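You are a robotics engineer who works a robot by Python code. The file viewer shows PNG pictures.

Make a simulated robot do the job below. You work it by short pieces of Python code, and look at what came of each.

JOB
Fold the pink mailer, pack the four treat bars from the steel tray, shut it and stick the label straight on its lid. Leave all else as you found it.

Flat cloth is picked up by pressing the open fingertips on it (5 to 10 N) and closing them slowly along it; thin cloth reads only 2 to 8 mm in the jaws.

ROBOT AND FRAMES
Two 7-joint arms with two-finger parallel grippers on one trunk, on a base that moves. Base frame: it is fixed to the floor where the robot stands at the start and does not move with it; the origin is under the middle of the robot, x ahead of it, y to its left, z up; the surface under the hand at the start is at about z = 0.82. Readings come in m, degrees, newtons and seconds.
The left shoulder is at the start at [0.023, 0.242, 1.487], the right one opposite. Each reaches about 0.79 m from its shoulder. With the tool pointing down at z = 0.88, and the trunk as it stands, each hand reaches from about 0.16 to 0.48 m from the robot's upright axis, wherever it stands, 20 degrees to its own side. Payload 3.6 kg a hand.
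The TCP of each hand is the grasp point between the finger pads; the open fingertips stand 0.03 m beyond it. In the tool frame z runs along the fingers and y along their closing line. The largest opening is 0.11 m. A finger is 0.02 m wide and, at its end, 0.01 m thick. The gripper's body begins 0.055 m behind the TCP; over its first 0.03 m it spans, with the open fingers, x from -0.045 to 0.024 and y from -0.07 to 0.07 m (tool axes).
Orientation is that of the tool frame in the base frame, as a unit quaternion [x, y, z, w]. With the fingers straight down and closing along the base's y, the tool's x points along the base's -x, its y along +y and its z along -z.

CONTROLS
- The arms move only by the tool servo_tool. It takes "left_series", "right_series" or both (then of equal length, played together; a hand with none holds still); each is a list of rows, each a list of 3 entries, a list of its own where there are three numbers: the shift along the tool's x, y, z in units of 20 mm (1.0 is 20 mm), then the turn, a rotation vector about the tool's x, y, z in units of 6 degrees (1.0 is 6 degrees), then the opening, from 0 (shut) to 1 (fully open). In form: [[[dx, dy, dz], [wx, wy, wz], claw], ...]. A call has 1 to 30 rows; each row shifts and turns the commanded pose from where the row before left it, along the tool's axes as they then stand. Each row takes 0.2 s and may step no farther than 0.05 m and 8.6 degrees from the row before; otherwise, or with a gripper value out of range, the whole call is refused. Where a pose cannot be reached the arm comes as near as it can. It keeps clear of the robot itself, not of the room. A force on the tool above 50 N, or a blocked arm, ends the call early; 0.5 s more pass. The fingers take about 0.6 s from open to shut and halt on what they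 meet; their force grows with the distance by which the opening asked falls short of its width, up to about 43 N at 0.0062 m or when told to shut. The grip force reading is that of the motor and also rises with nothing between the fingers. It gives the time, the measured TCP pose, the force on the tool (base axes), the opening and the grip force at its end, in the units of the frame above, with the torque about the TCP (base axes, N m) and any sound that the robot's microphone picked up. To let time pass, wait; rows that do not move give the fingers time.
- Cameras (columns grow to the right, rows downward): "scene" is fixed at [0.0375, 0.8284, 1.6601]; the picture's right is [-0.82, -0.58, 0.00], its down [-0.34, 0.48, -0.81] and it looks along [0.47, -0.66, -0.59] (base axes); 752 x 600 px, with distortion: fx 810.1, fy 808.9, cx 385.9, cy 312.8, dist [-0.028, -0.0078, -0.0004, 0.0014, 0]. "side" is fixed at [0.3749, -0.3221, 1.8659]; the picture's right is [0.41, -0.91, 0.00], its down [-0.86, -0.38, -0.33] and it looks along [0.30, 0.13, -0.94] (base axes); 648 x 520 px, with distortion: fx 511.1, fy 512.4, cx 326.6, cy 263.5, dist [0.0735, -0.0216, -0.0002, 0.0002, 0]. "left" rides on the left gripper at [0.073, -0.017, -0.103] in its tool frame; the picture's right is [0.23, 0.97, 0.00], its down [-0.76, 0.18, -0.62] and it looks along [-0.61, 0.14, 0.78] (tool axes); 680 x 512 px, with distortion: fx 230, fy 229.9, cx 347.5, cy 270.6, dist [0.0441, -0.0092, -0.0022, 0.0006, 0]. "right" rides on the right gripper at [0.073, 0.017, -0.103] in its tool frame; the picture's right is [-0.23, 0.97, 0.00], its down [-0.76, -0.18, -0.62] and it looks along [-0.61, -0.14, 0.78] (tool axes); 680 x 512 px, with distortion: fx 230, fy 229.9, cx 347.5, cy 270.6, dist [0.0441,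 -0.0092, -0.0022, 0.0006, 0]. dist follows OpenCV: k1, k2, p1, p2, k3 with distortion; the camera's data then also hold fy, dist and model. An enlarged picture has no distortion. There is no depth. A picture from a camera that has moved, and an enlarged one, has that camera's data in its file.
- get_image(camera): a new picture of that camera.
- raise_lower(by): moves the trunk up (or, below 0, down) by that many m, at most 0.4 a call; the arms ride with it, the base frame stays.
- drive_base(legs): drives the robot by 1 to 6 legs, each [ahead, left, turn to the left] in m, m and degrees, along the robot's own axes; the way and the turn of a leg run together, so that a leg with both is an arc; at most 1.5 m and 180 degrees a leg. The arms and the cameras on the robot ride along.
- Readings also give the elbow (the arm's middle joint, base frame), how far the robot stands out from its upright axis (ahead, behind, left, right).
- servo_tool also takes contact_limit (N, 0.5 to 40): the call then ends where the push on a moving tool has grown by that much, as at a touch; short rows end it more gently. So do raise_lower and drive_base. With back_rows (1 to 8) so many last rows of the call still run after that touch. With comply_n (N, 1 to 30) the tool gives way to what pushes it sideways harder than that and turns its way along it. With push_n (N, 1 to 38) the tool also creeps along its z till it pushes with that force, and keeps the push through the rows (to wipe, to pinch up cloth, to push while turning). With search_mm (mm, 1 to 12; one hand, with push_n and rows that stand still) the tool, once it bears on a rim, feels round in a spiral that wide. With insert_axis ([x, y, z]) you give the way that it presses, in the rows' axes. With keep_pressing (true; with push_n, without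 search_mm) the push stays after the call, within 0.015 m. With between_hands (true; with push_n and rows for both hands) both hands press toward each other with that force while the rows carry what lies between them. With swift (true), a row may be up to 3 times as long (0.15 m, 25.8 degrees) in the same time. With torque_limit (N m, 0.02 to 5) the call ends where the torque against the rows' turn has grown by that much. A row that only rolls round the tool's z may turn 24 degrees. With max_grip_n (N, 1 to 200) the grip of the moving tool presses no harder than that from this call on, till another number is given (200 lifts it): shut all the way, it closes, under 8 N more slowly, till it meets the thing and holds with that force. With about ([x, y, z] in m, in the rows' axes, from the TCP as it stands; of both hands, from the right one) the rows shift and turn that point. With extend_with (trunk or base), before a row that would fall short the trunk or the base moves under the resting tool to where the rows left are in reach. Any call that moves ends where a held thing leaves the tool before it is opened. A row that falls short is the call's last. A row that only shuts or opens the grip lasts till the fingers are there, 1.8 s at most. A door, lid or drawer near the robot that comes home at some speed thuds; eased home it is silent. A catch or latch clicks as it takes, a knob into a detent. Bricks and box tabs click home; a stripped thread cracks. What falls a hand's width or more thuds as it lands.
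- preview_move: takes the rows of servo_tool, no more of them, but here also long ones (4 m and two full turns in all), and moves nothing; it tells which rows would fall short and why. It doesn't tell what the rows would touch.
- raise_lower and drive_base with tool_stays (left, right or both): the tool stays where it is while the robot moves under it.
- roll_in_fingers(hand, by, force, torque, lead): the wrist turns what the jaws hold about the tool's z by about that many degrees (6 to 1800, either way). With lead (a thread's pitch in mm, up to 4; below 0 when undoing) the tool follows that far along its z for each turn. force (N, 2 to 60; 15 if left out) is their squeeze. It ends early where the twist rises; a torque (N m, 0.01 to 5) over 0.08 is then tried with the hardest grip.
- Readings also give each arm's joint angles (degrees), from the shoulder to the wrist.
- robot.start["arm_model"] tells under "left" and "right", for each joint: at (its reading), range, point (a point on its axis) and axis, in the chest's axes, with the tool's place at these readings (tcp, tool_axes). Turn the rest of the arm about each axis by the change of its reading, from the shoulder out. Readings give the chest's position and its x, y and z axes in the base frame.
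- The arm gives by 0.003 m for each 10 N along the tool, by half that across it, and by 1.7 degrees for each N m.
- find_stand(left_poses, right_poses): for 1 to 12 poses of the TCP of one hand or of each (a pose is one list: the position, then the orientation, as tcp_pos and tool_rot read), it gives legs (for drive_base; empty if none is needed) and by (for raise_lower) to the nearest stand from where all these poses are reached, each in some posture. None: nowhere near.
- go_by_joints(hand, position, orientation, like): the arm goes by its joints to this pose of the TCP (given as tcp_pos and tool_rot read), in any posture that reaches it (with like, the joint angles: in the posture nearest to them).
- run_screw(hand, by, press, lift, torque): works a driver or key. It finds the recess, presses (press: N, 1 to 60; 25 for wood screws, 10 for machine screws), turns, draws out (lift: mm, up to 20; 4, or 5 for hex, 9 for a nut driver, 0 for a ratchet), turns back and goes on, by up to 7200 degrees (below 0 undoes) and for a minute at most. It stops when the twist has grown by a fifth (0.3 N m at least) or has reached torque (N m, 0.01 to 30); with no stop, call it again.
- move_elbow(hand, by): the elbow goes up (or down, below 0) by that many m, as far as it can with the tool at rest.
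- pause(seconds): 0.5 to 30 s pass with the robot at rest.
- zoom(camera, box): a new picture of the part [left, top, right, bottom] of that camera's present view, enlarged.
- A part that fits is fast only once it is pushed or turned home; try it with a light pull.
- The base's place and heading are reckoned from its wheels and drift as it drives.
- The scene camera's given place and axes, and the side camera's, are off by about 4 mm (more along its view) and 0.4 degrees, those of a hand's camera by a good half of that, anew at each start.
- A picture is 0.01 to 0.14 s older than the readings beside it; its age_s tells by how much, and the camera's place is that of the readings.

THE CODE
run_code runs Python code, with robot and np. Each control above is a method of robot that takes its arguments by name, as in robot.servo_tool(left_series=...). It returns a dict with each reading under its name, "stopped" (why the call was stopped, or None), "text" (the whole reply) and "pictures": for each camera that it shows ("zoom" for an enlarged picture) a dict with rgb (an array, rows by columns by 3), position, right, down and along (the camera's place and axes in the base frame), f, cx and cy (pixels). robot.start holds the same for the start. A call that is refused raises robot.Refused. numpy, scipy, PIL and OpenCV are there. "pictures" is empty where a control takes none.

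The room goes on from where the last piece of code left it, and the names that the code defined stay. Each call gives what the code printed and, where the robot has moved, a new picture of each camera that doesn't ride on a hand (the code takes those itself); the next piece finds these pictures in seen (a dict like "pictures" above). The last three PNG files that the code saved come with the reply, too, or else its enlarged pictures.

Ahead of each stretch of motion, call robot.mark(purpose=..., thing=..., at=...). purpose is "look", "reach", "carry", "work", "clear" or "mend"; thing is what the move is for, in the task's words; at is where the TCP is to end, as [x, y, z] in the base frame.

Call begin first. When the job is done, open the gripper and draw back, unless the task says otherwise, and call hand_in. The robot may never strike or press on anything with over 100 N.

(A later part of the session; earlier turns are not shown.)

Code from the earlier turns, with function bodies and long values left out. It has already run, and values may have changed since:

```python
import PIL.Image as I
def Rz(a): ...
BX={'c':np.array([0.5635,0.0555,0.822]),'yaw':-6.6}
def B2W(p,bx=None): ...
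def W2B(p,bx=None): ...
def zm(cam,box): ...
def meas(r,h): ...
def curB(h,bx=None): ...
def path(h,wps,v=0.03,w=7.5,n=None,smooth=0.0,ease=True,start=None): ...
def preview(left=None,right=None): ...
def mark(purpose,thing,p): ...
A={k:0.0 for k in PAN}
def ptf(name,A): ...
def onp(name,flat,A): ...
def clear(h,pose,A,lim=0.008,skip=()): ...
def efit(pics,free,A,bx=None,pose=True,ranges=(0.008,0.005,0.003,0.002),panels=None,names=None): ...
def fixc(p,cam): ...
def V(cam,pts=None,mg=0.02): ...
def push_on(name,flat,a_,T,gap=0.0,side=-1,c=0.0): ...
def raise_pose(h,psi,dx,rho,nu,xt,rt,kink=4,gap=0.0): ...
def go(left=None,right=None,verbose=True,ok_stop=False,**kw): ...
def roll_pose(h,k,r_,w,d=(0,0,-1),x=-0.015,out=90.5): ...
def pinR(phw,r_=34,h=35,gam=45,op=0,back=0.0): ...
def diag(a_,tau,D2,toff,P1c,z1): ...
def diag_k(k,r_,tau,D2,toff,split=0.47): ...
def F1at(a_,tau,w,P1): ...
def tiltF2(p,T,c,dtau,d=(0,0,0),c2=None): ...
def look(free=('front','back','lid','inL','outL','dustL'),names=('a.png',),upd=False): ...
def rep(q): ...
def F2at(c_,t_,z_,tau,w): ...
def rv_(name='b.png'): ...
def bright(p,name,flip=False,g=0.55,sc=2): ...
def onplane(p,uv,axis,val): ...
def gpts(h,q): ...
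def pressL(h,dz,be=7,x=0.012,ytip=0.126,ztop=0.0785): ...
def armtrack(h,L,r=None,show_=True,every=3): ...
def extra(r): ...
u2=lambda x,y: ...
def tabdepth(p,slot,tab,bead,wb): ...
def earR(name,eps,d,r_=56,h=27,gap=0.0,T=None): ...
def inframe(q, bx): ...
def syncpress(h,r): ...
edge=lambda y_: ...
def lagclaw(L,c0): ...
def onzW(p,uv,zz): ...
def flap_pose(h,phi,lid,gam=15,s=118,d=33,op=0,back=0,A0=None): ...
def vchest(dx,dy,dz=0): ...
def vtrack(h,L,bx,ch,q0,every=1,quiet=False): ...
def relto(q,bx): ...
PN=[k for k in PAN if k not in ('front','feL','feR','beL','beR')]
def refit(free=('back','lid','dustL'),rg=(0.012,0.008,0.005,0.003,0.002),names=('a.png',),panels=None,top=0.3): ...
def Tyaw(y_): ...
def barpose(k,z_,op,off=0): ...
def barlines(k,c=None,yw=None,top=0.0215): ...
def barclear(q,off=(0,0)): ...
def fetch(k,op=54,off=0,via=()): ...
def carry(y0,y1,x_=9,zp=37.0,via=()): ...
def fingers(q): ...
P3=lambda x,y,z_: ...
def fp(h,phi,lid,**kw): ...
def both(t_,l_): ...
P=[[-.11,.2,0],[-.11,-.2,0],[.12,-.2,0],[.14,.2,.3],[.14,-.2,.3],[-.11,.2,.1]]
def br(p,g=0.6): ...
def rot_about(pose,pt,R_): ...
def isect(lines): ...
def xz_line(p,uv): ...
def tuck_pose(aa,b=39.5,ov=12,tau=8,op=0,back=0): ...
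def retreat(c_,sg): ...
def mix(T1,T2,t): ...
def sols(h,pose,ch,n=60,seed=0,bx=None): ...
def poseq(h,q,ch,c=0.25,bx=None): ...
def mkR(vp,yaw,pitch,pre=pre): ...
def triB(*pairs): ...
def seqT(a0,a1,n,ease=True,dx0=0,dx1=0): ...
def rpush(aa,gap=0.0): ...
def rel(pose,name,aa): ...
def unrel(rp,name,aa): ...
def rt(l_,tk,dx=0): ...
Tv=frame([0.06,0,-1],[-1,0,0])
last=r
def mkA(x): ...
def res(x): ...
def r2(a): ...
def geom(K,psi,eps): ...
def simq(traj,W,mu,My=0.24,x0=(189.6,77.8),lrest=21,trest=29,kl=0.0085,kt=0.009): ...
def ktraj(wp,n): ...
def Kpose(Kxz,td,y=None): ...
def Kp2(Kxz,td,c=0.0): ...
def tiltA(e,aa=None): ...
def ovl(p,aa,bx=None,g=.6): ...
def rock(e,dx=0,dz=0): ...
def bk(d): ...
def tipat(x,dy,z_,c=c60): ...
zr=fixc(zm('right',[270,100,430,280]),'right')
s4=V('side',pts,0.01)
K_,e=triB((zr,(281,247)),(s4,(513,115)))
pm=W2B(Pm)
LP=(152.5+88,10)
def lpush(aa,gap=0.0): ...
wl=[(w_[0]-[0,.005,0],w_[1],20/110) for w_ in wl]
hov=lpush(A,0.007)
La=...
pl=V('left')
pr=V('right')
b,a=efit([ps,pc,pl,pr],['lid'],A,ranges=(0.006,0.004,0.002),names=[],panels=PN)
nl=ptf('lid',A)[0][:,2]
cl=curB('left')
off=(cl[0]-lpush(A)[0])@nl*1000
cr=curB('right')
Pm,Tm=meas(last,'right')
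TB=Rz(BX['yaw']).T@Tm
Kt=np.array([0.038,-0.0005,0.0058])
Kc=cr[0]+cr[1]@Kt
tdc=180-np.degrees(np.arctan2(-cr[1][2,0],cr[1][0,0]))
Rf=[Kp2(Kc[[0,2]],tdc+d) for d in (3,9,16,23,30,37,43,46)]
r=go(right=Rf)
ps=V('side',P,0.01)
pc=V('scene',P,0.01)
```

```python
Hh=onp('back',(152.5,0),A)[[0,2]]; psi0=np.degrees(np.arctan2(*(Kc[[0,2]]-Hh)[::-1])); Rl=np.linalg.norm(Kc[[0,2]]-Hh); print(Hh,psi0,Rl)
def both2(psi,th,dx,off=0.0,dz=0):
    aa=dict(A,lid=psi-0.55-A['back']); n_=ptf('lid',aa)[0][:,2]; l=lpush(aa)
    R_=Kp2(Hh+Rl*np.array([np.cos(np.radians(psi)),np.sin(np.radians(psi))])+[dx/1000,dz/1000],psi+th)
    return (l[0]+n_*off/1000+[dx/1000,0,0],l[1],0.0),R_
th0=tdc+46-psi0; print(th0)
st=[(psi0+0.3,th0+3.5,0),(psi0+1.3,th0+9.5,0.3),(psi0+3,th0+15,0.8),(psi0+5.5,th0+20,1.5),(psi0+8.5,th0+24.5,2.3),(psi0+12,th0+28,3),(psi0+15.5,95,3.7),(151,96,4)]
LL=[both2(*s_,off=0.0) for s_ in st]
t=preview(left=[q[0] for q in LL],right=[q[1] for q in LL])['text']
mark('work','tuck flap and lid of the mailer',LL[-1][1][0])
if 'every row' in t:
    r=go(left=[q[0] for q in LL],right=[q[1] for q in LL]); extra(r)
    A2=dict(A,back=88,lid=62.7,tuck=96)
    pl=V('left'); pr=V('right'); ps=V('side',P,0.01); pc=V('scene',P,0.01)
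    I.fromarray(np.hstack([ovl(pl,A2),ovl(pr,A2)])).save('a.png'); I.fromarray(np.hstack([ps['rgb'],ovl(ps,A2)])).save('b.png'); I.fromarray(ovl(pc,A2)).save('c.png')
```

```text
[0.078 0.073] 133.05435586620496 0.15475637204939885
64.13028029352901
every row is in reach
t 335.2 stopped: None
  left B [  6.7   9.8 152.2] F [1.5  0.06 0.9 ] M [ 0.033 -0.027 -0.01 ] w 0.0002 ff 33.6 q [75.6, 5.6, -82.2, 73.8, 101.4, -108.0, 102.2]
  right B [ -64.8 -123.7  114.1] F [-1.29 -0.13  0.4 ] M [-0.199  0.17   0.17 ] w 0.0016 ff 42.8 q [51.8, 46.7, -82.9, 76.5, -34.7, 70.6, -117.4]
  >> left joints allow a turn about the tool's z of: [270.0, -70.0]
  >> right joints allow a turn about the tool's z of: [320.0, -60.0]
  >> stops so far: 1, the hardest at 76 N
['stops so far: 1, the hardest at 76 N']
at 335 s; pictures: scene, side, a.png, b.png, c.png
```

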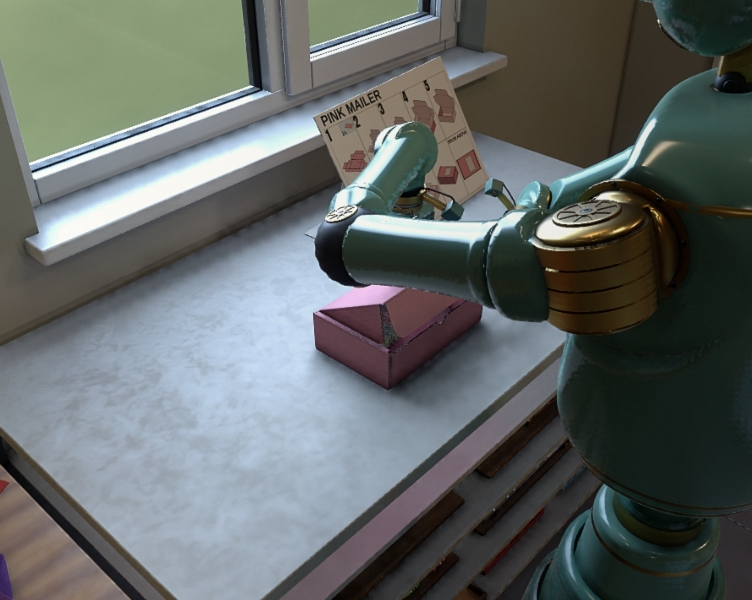

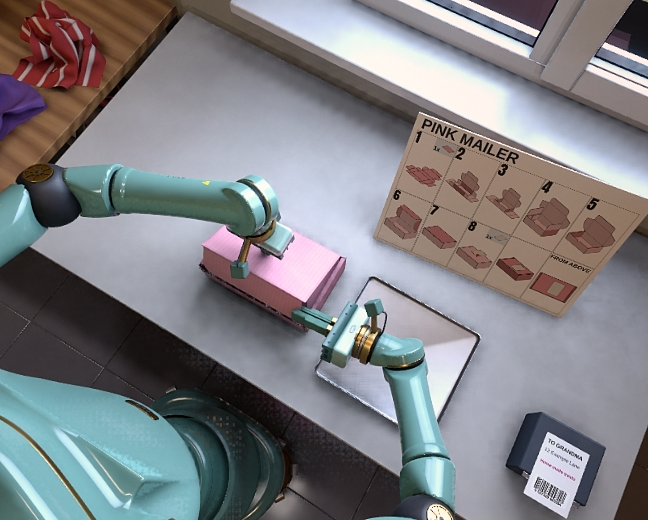

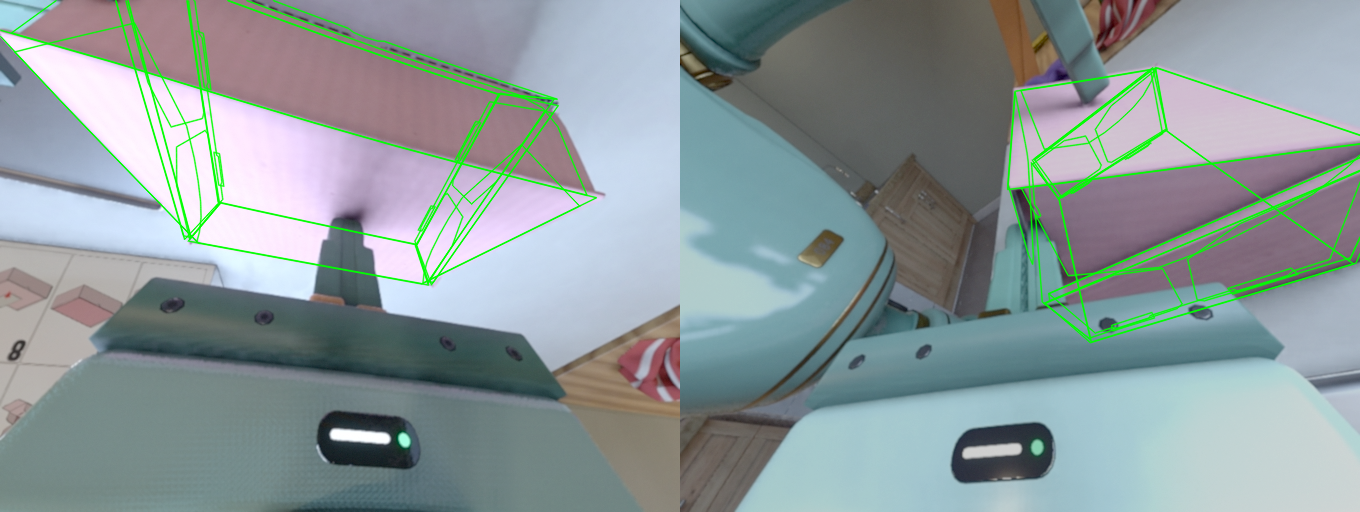

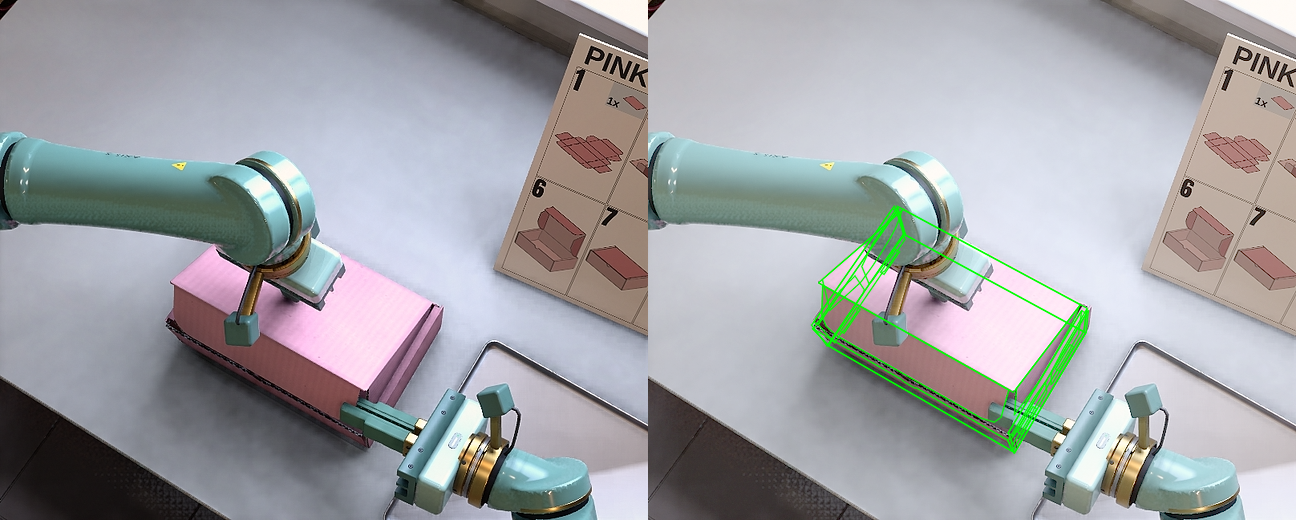

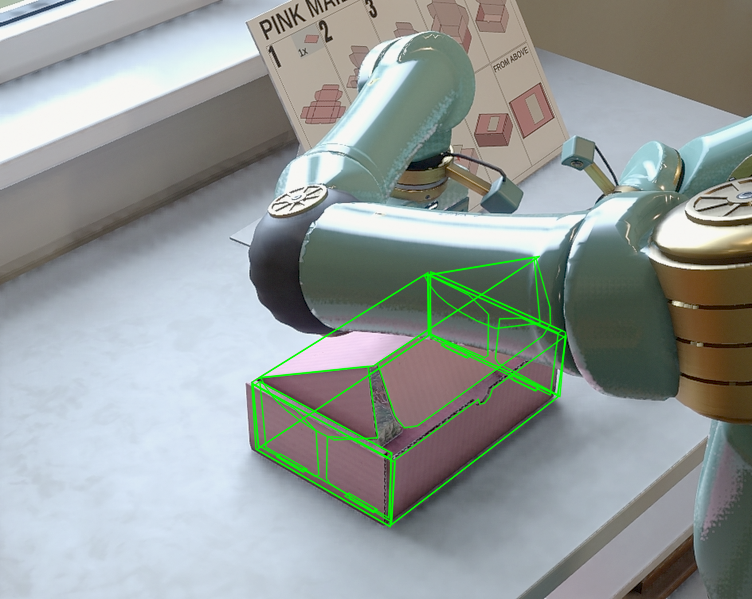

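```python
zl=fixc(zm('left',[400,30,600,180]),'left')
s4=V('side',[[-.09,.125,.07],[-.09,.05,.07],[-.05,.12,.15],[-.07,.05,.1]],0.004)
s6=V('side',[[-.09,-.125,.07],[-.09,-.04,.07],[-.05,-.12,.15],[-.07,-.05,.1]],0.004)
s5=V('scene',[[-.09,.125,.065],[-.09,.03,.07],[-.05,.12,.15],[-.03,.125,.07]],0.004)
zr=fixc(zm('right',[305,130,425,300]),'right')
I.fromarray(np.hstack([br(zl,.6)['rgb'],br(zr,.6)['rgb']])).save('a.png') if zl['rgb'].shape[0]==zr['rgb'].shape[0] else (bright(zl,'a.png',sc=1))
I.fromarray(np.hstack([br(s4,.6)['rgb'],br(s6,.6)['rgb']])).save('b.png'); bright(s5,'c.png',g=.5,sc=1.5)
```

```text
at 335 s; pictures: a.png, b.png, c.png
```

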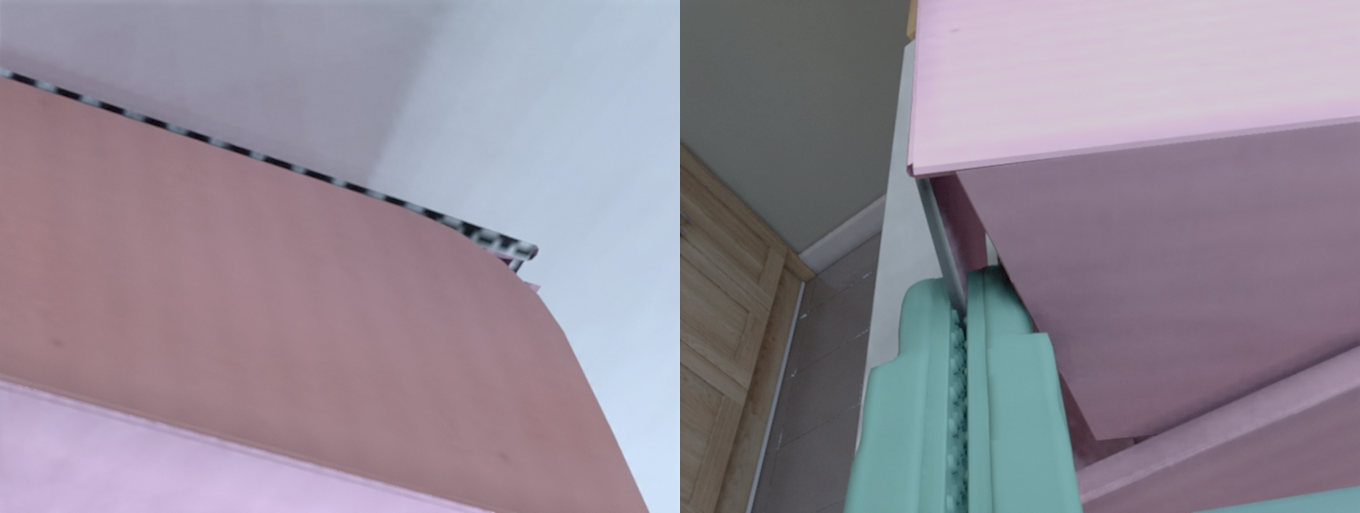

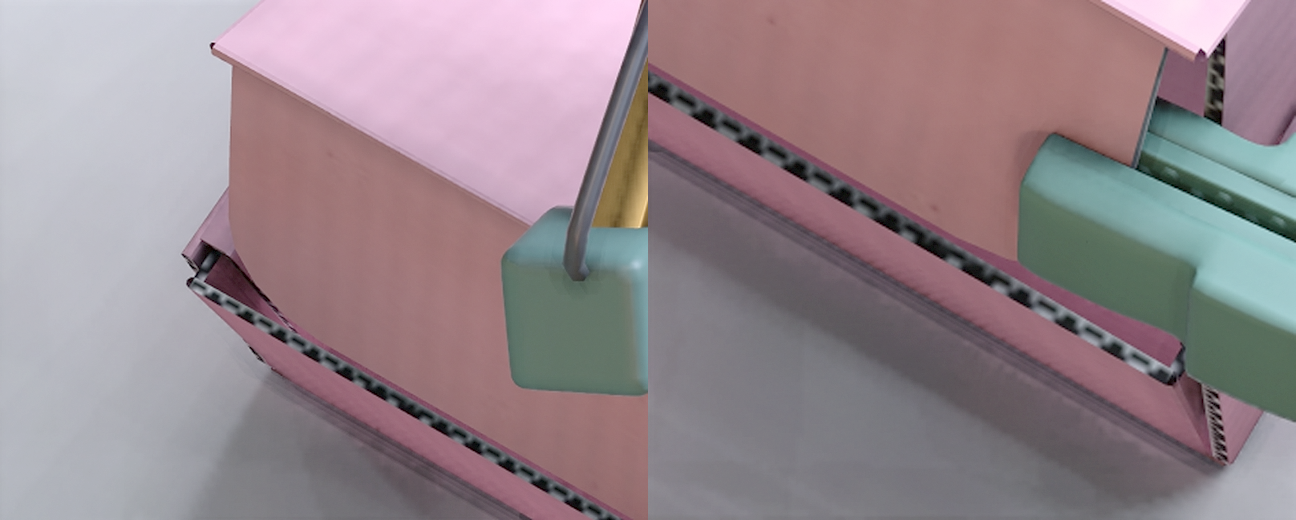

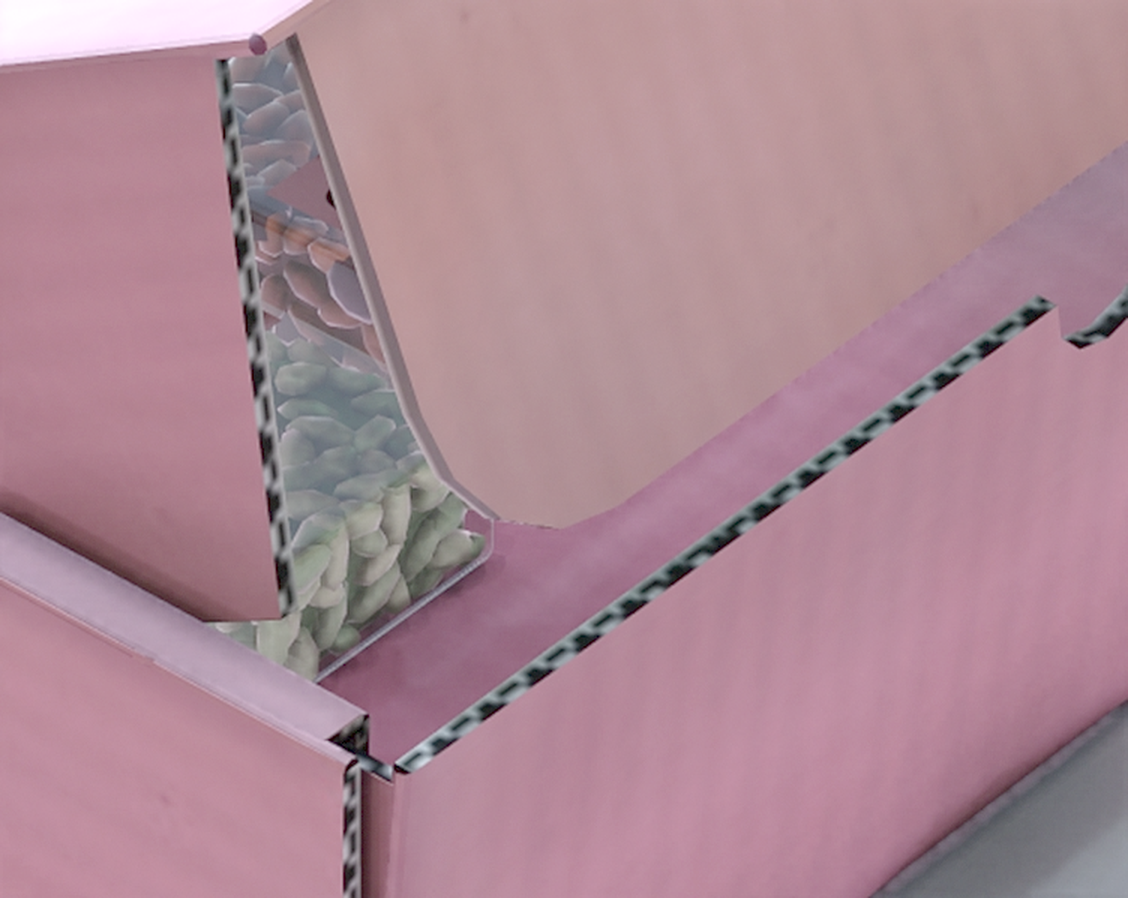

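```python
def xz(*pairs):
    ls=[xz_line(p,np.array(uv,float)) for p,uv in pairs]; X=isect(ls); return (X*1000).round(1),[round((o[1]+d[1]*(X[1]-o[2])/d[2])*1000) for o,d in ls]
f=1/1.5
print('tip outer',xz((zl,(300,174)),(s4,(450,408)),(s5,(760*f,403*f))),xz((s4,(450,408)),(s5,(760*f,403*f))),xz((zl,(300,174)),(s5,(760*f,403*f))))
print('wall outer',xz((zl,(480,229)),(s4,(450,428)),(s5,(760*f,521*f))),xz((s4,(450,428)),(s5,(760*f,521*f))),xz((zl,(480,229)),(s5,(760*f,521*f))))
print('wall inner',xz((s4,(450,414)),(s5,(760*f,501*f))))
print('K L',triB((s4,(213,48)),(s5,(257*f,44*f))),'K R',triB((s6,(555,54)),(zr,(232,172))))
print('side wall top front inner L',triB((s4,(219,255)),(s5,(367*f,715*f))))
b,a=efit([ps,pc,pl,pr],['lid','tuck','back'],dict(A,back=90.5,lid=60.3,tuck=96),bx={'c':B2W([0.004,0,0]),'yaw':BX['yaw']},ranges=(0.003,0.002),names=[],panels=PN)
Pm,Tm=meas(last,'right'); TB=Rz(BX['yaw']).T@Tm; print('K by hand',((W2B(Pm)+TB@Kt)*1000).round(1),180-np.degrees(np.arctan2(-TB[2,0],TB[0,0])))
sh=V('side',[[.09,-.125,.075],[.06,-.1,.075],[.06,-.13,.06]],0.004); bright(sh,'a.png',g=1,sc=1.3)
```

```text
tip outer (array([-78.8,  85.8]), [69, 57, 62]) (array([-76.6,  82.3]), [58, 59]) (array([-79.9,  86.4]), [68, 63])
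wall outer (array([-80.1,  71.3]), [111, 60, 64]) (array([-77.4,  67.1]), [61, 59]) (array([-81.4,  72.1]), [111, 64])
wall inner (array([-75. ,  66.9]), [63, 56])
K L (array([-51.8, 112.6, 146.9]), array([0.6, 0.6])) K R (array([ -50.9, -112.3,  148.1]), array([0.3, 0.3]))
side wall top front inner L (array([-71.8, 118. ,  73. ]), array([0.4, 0.4]))
shift [5.6 1. ] dyaw 0.17 {'lid': 56.5, 'tuck': 97.4, 'back': 93.1} n 222 med 0.33
K by hand [ -51.3 -112.7  148.4] 247.69677069235877
at 335 s; pictures: a.png
```

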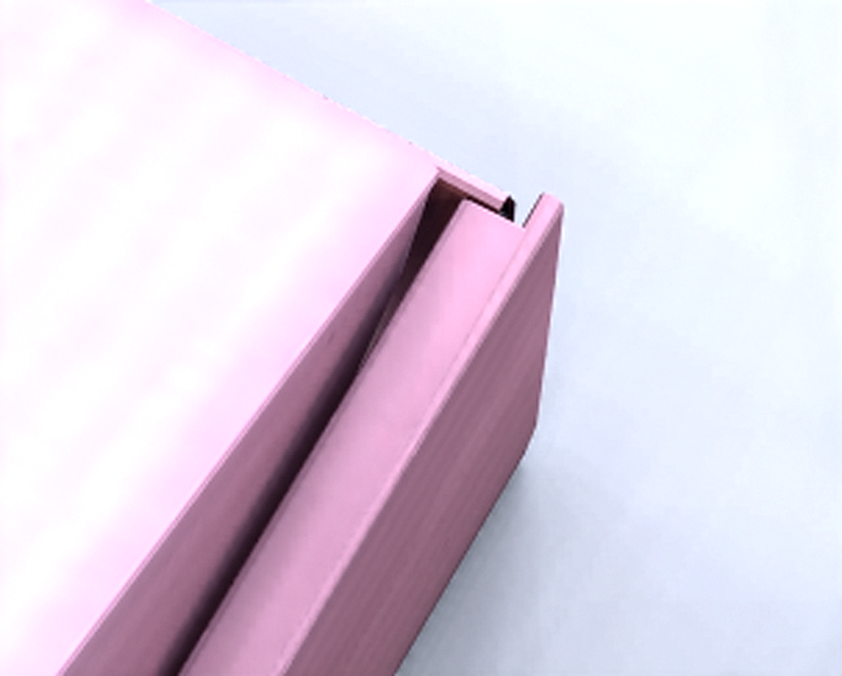

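```python
st=[(151.6,97.5,4),(152.5,98.8,4),(153.3,99.5,4)]
LL=[both2(*s_,off=0.0) for s_ in st]
r=go(left=[q[0] for q in LL],right=[q[1] for q in LL]); extra(r)
def look_tip():
    global zl,zr,s4,s5,s6
    zl=fixc(zm('left',[400,30,600,180]),'left'); zr=fixc(zm('right',[305,130,425,300]),'right')
    s4=V('side',[[-.09,.125,.07],[-.09,.05,.07],[-.05,.12,.15],[-.07,.05,.1]],0.004)
    s6=V('side',[[-.09,-.125,.07],[-.09,-.04,.07],[-.05,-.12,.15],[-.07,-.05,.1]],0.004)
    s5=V('scene',[[-.09,.125,.065],[-.09,.03,.07],[-.05,.12,.15],[-.03,.125,.07]],0.004)
    I.fromarray(np.hstack([br(zl,.6)['rgb'],br(zr,.6)['rgb']])).save('a.png'); I.fromarray(np.hstack([br(s4,.6)['rgb'],br(s6,.6)['rgb']])).save('b.png'); bright(s5,'c.png',g=.5,sc=1.5)
look_tip()
Pm,Tm=meas(last,'right'); TB=Rz(BX['yaw']).T@Tm; print('K by hand',((W2B(Pm)+TB@Kt)*1000).round(1),180-np.degrees(np.arctan2(-TB[2,0],TB[0,0])))
```

```text
t 336.1 stopped: None
  left B [  5.8  10.4 148.7] F [ 0.95 -0.4   1.5 ] M [-0.039 -0.014 -0.01 ] w 0.0002 ff 33.5 q [75.3, 5.7, -82.3, 74.2, 101.2, -107.7, 102.4]
  right B [ -64.6 -123.2  105.9] F [-1.22 -0.83  1.4 ] M [-0.313  0.209  0.1  ] w 0.0016 ff 42.7 q [51.7, 46.3, -84.0, 75.7, -33.0, 69.6, -124.3]
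  >> left joints allow a turn about the tool's z of: [270.0, -70.0]
  >> right joints allow a turn about the tool's z of: [330.0, -60.0]
  >> stops so far: 1, the hardest at 76 N
['stops so far: 1, the hardest at 76 N']
K by hand [ -54.5 -112.3  141.4] 253.3147708466316
at 336 s; pictures: scene, side, a.png, b.png, c.png
```

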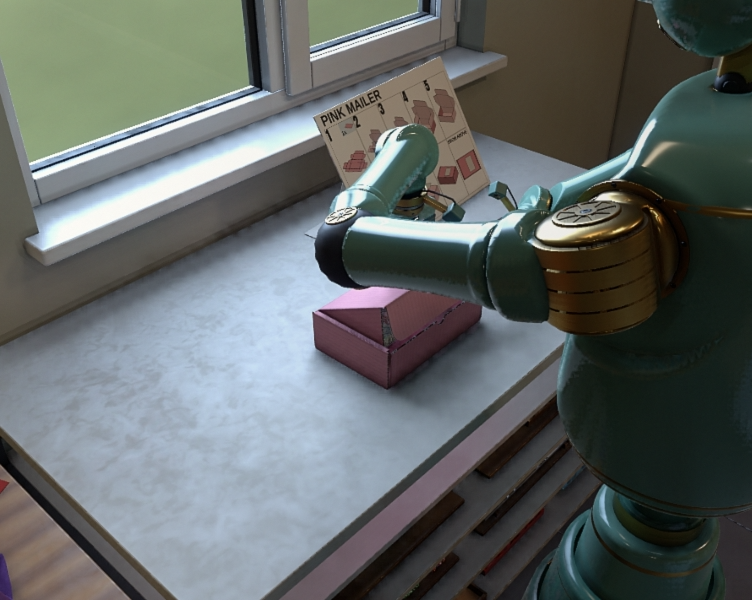

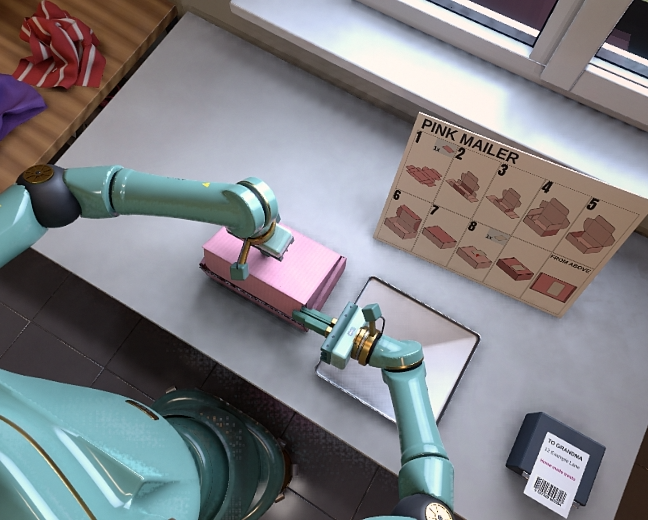

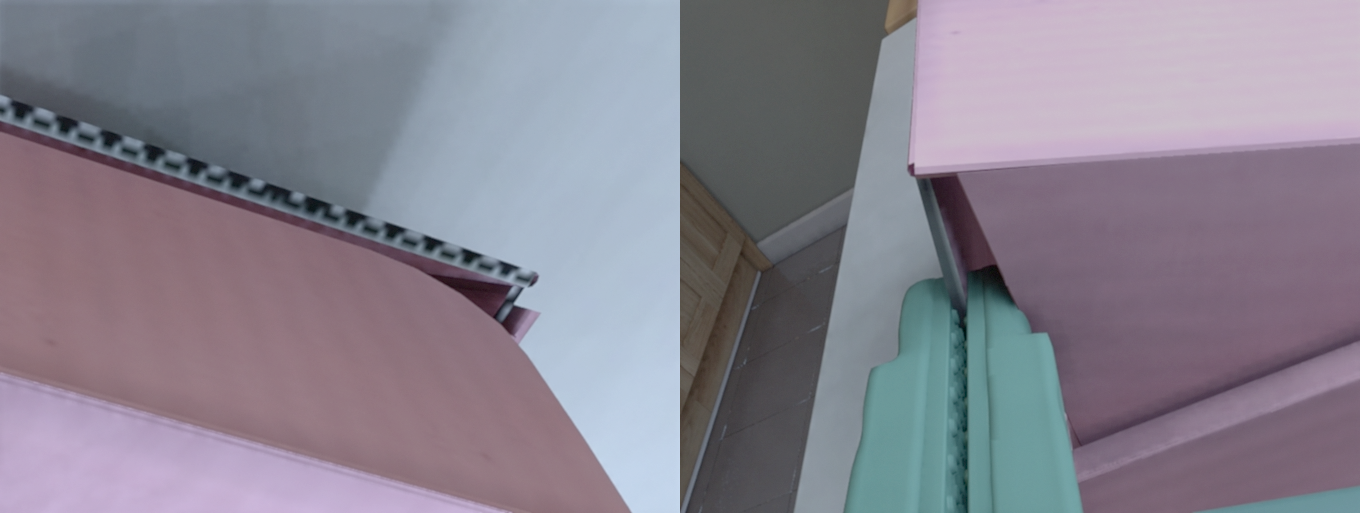

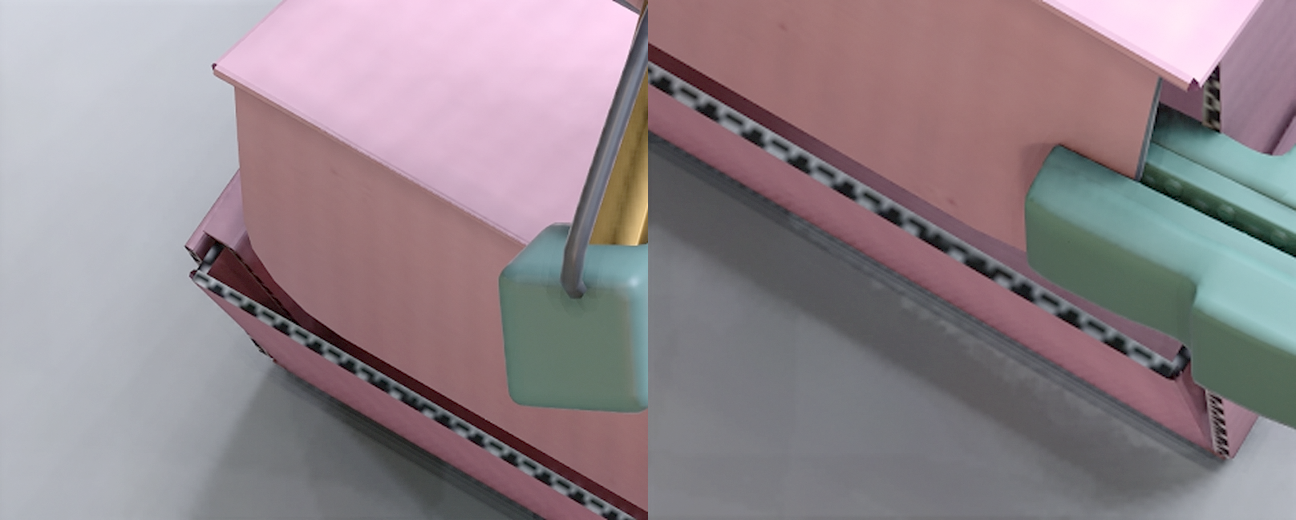

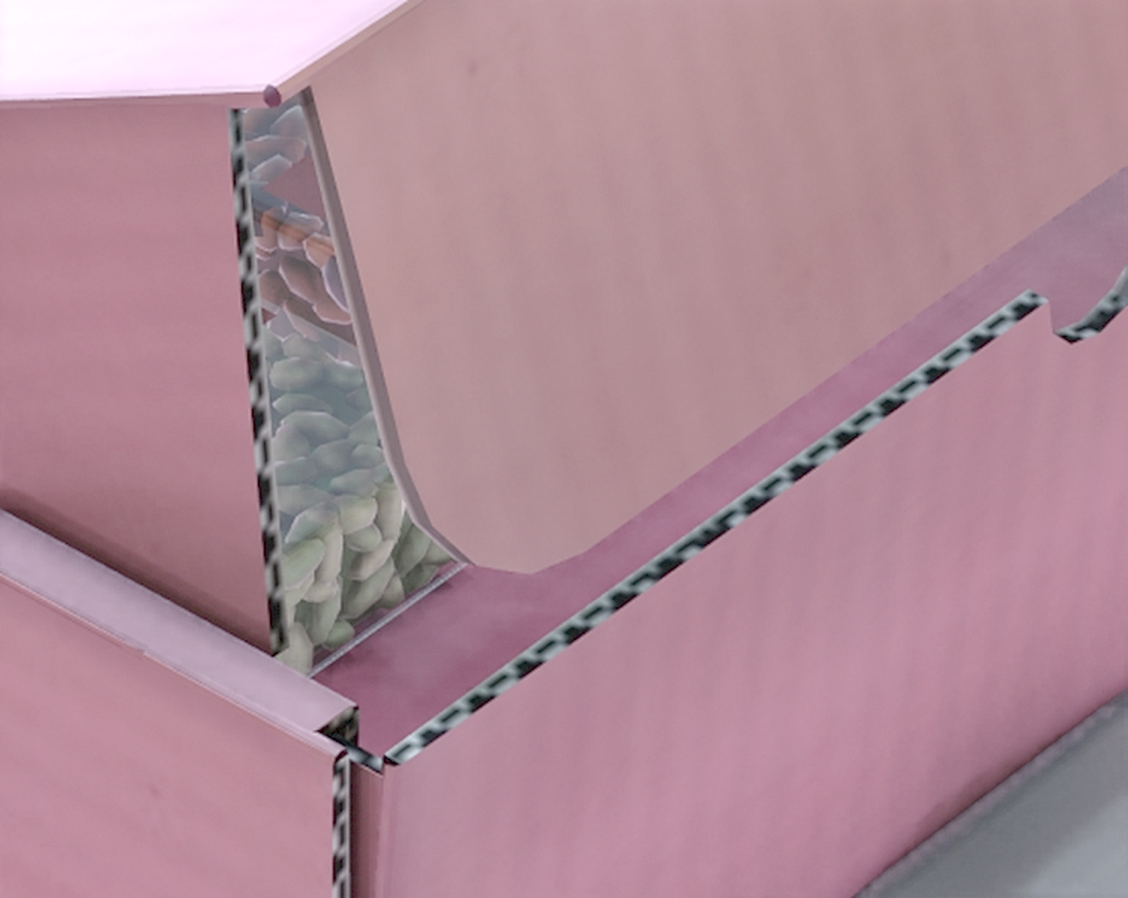

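```python
st=[(154.2,99.7,4),(155.3,99.7,4),(156.5,99.6,4),(157.7,99.2,4),(158.8,98.8,4)]
LL=[both2(*s_,off=-0.2) for s_ in st]
mark('work','tuck flap into the mailer',LL[-1][1][0])
r=go(left=[q[0] for q in LL],right=[q[1] for q in LL],contact_limit=6,ok_stop=True); extra(r)
look_tip()
Pm,Tm=meas(last,'right'); TB=Rz(BX['yaw']).T@Tm; print('K by hand',((W2B(Pm)+TB@Kt)*1000).round(1),180-np.degrees(np.arctan2(-TB[2,0],TB[0,0])))
```

```text
t 337.8 stopped: None
  left B [ -1.6   8.7 142.2] F [ 0.12 -1.19  1.9 ] M [-0.019 -0.012  0.01 ] w 0.0002 ff 33.0 q [74.4, 6.0, -82.8, 75.0, 100.1, -106.9, 102.7]
  right B [ -66.5 -124.1   92.3] F [-0.58  0.74 -0.2 ] M [-0.057  0.165  0.04 ] w 0.0016 ff 43.0 q [49.5, 45.4, -82.7, 74.1, -33.8, 69.7, -130.1]
  >> left joints allow a turn about the tool's z of: [270.0, -70.0]
  >> right joints allow a turn about the tool's z of: [340.0, -50.0]
  >> stops so far: 1, the hardest at 76 N
['stops so far: 1, the hardest at 76 N']
K by hand [ -59.3 -113.2  128.5] 257.9667187811408
at 338 s; pictures: scene, side, a.png, b.png, c.png
```

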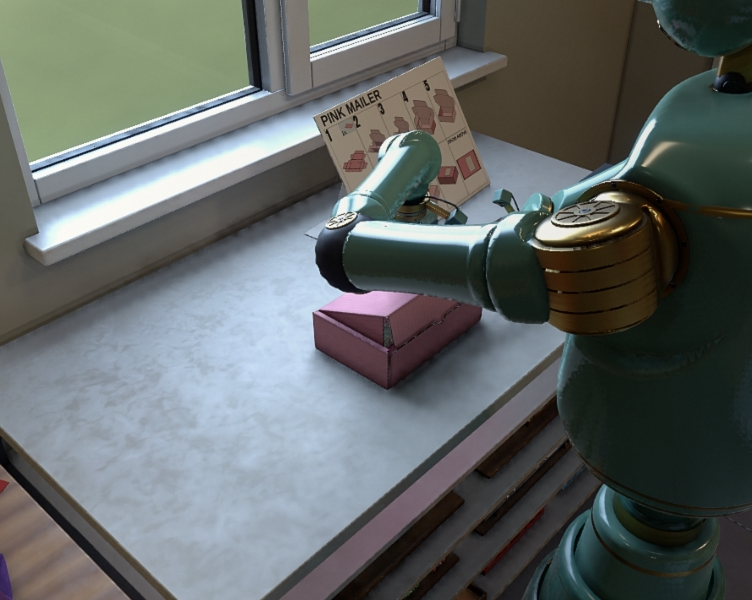

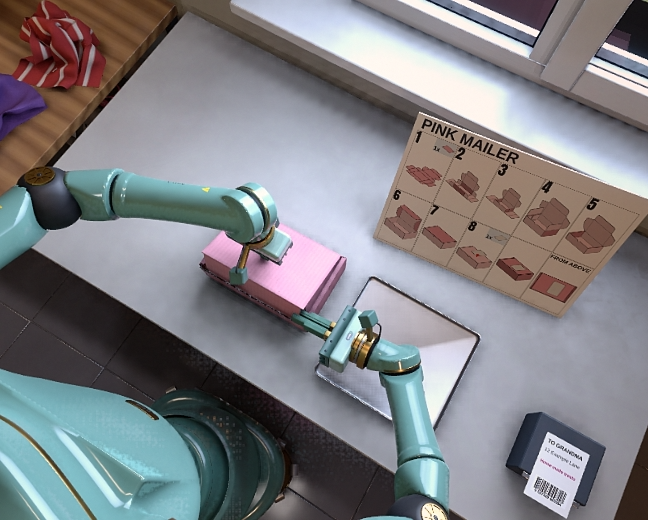

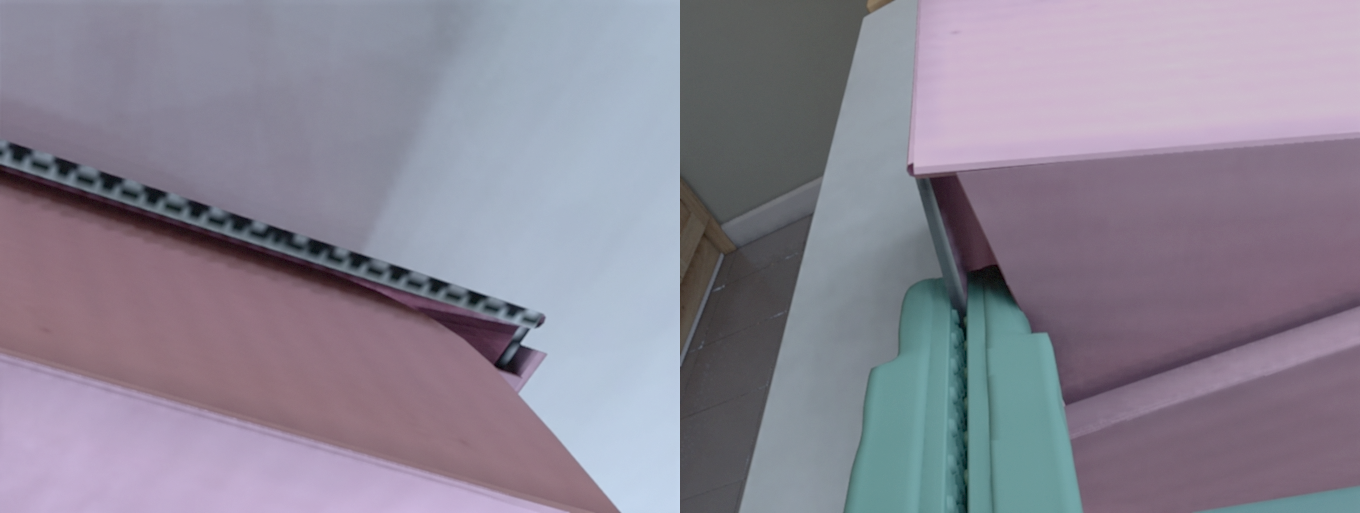

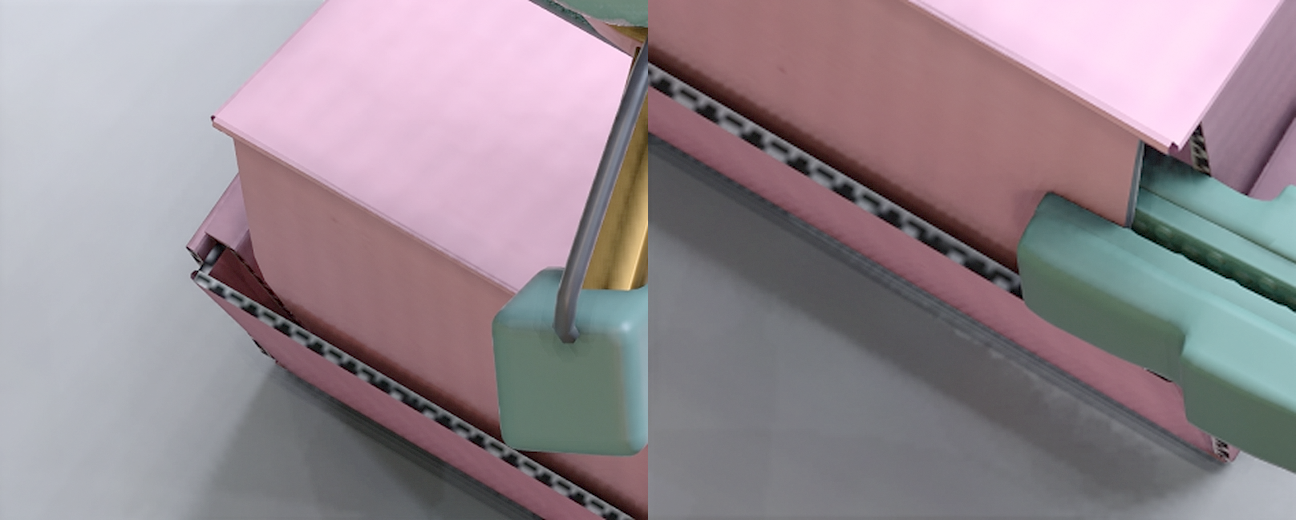

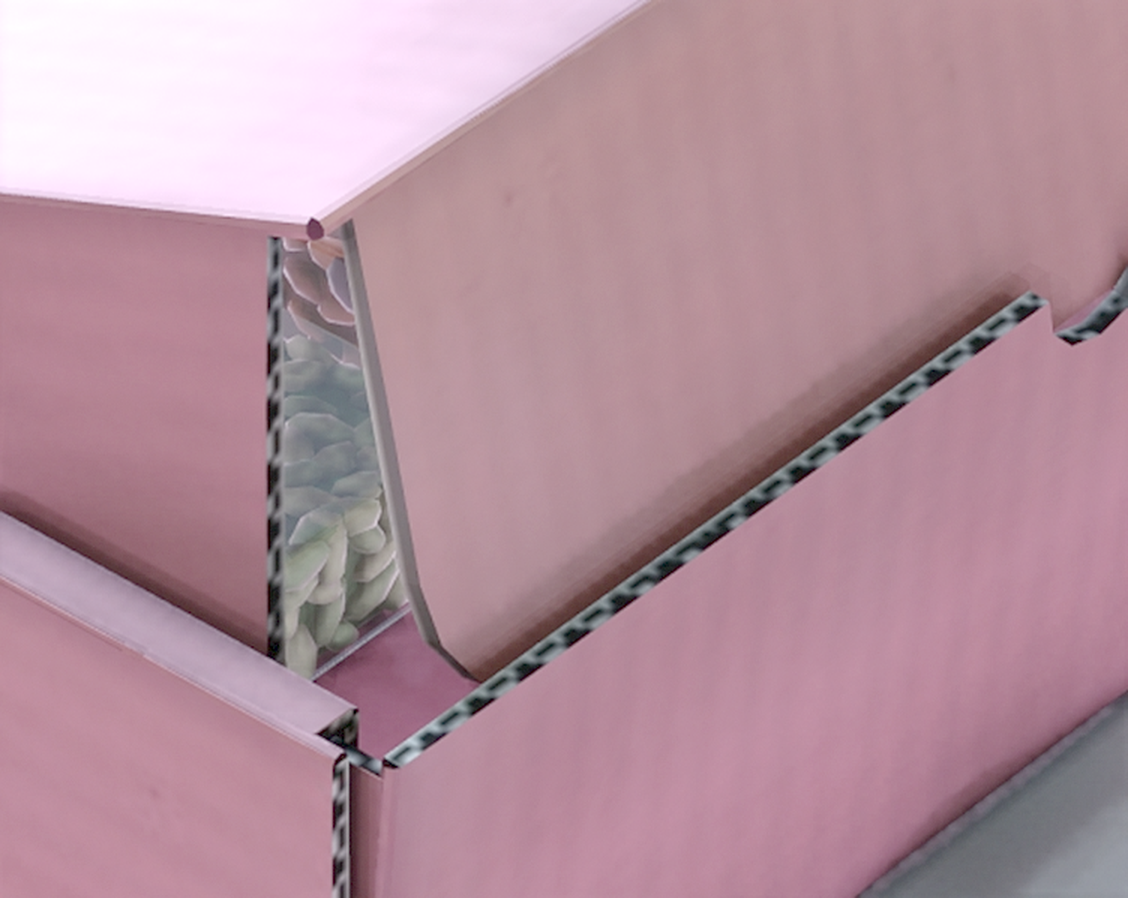

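```python
cr=curB('right'); cl=curB('left'); T_=cr[1]; out_=-T_[:,1] if T_[0,1]>0 else T_[:,1]; print(out_,T_[:,2])
c7=7.5/110; p0=cr[0]+out_*0.0017
Rp=[(cr[0]+out_*0.001,T_,c7),(p0,T_,c7),(p0-T_[:,2]*0.008,T_,c7),(p0-T_[:,2]*0.024,T_,c7),(p0-T_[:,2]*0.042+[0,0,0.003],T_,c7),(p0-T_[:,2]*0.052+[0,0,0.006],T_,c7)]
Lq=[(cl[0]+[0,0,-0.0008],cl[1],0.0),(cl[0]+[0,0,-0.0012],cl[1],0.0)]
mark('clear','tuck flap of the lid',Rp[-1][0])
r=go(left=Lq,right=Rp); extra(r)
pl=V('left'); pr=V('right'); ps=V('side',P,0.01); pc=V('scene',P,0.01)
b,a=efit([ps,pc,pl,pr],['lid','tuck','back'],dict(A,back=90,lid=69,tuck=97),bx={'c':B2W([0.0055,0.0005,0]),'yaw':BX['yaw']},ranges=(0.005,0.003,0.002),names=[],panels=PN)
s5=V('scene',[[-.09,.125,0.0],[-.09,-.03,.07],[-.05,.12,.15],[.09,.125,.07]],0.004)
I.fromarray(np.hstack([ovl(pl,a,b),ovl(pr,a,b)])).save('a.png'); I.fromarray(np.hstack([ps['rgb'],ovl(ps,a,b)])).save('b.png'); I.fromarray(np.hstack([br(s5)['rgb'],ovl(s5,a,b)])).save('c.png')
```

```text
[-0.977 -0.003  0.215] [-0.032  0.991 -0.131]
t 339.4 stopped: None
  left B [  0.2   9.5 139.8] F [ 0.43 -0.26  1.3 ] M [-0.023  0.028  0.   ] w 0.0002 ff 33.0 q [74.3, 6.0, -82.8, 74.8, 99.9, -106.8, 102.5]
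  right B [ -67.6 -173.7  105.8] F [-0.31  1.07 -2.2 ] M [-0.031  0.007  0.02 ] w 0.0076 ff 0.1 q [50.0, 50.5, -81.6, 72.7, -35.9, 78.0, -133.3]
  >> left joints allow a turn about the tool's z of: [270.0, -70.0]
  >> right joints allow a turn about the tool's z of: [340.0, -40.0]
  >> stops so far: 1, the hardest at 76 N
['stops so far: 1, the hardest at 76 N']
shift [-11.2   4.5] dyaw 5.34 {'lid': 21.2, 'tuck': 135.1, 'back': 126.6} n 99 med 3.15
at 339 s; pictures: scene, side, a.png, b.png, c.png
```

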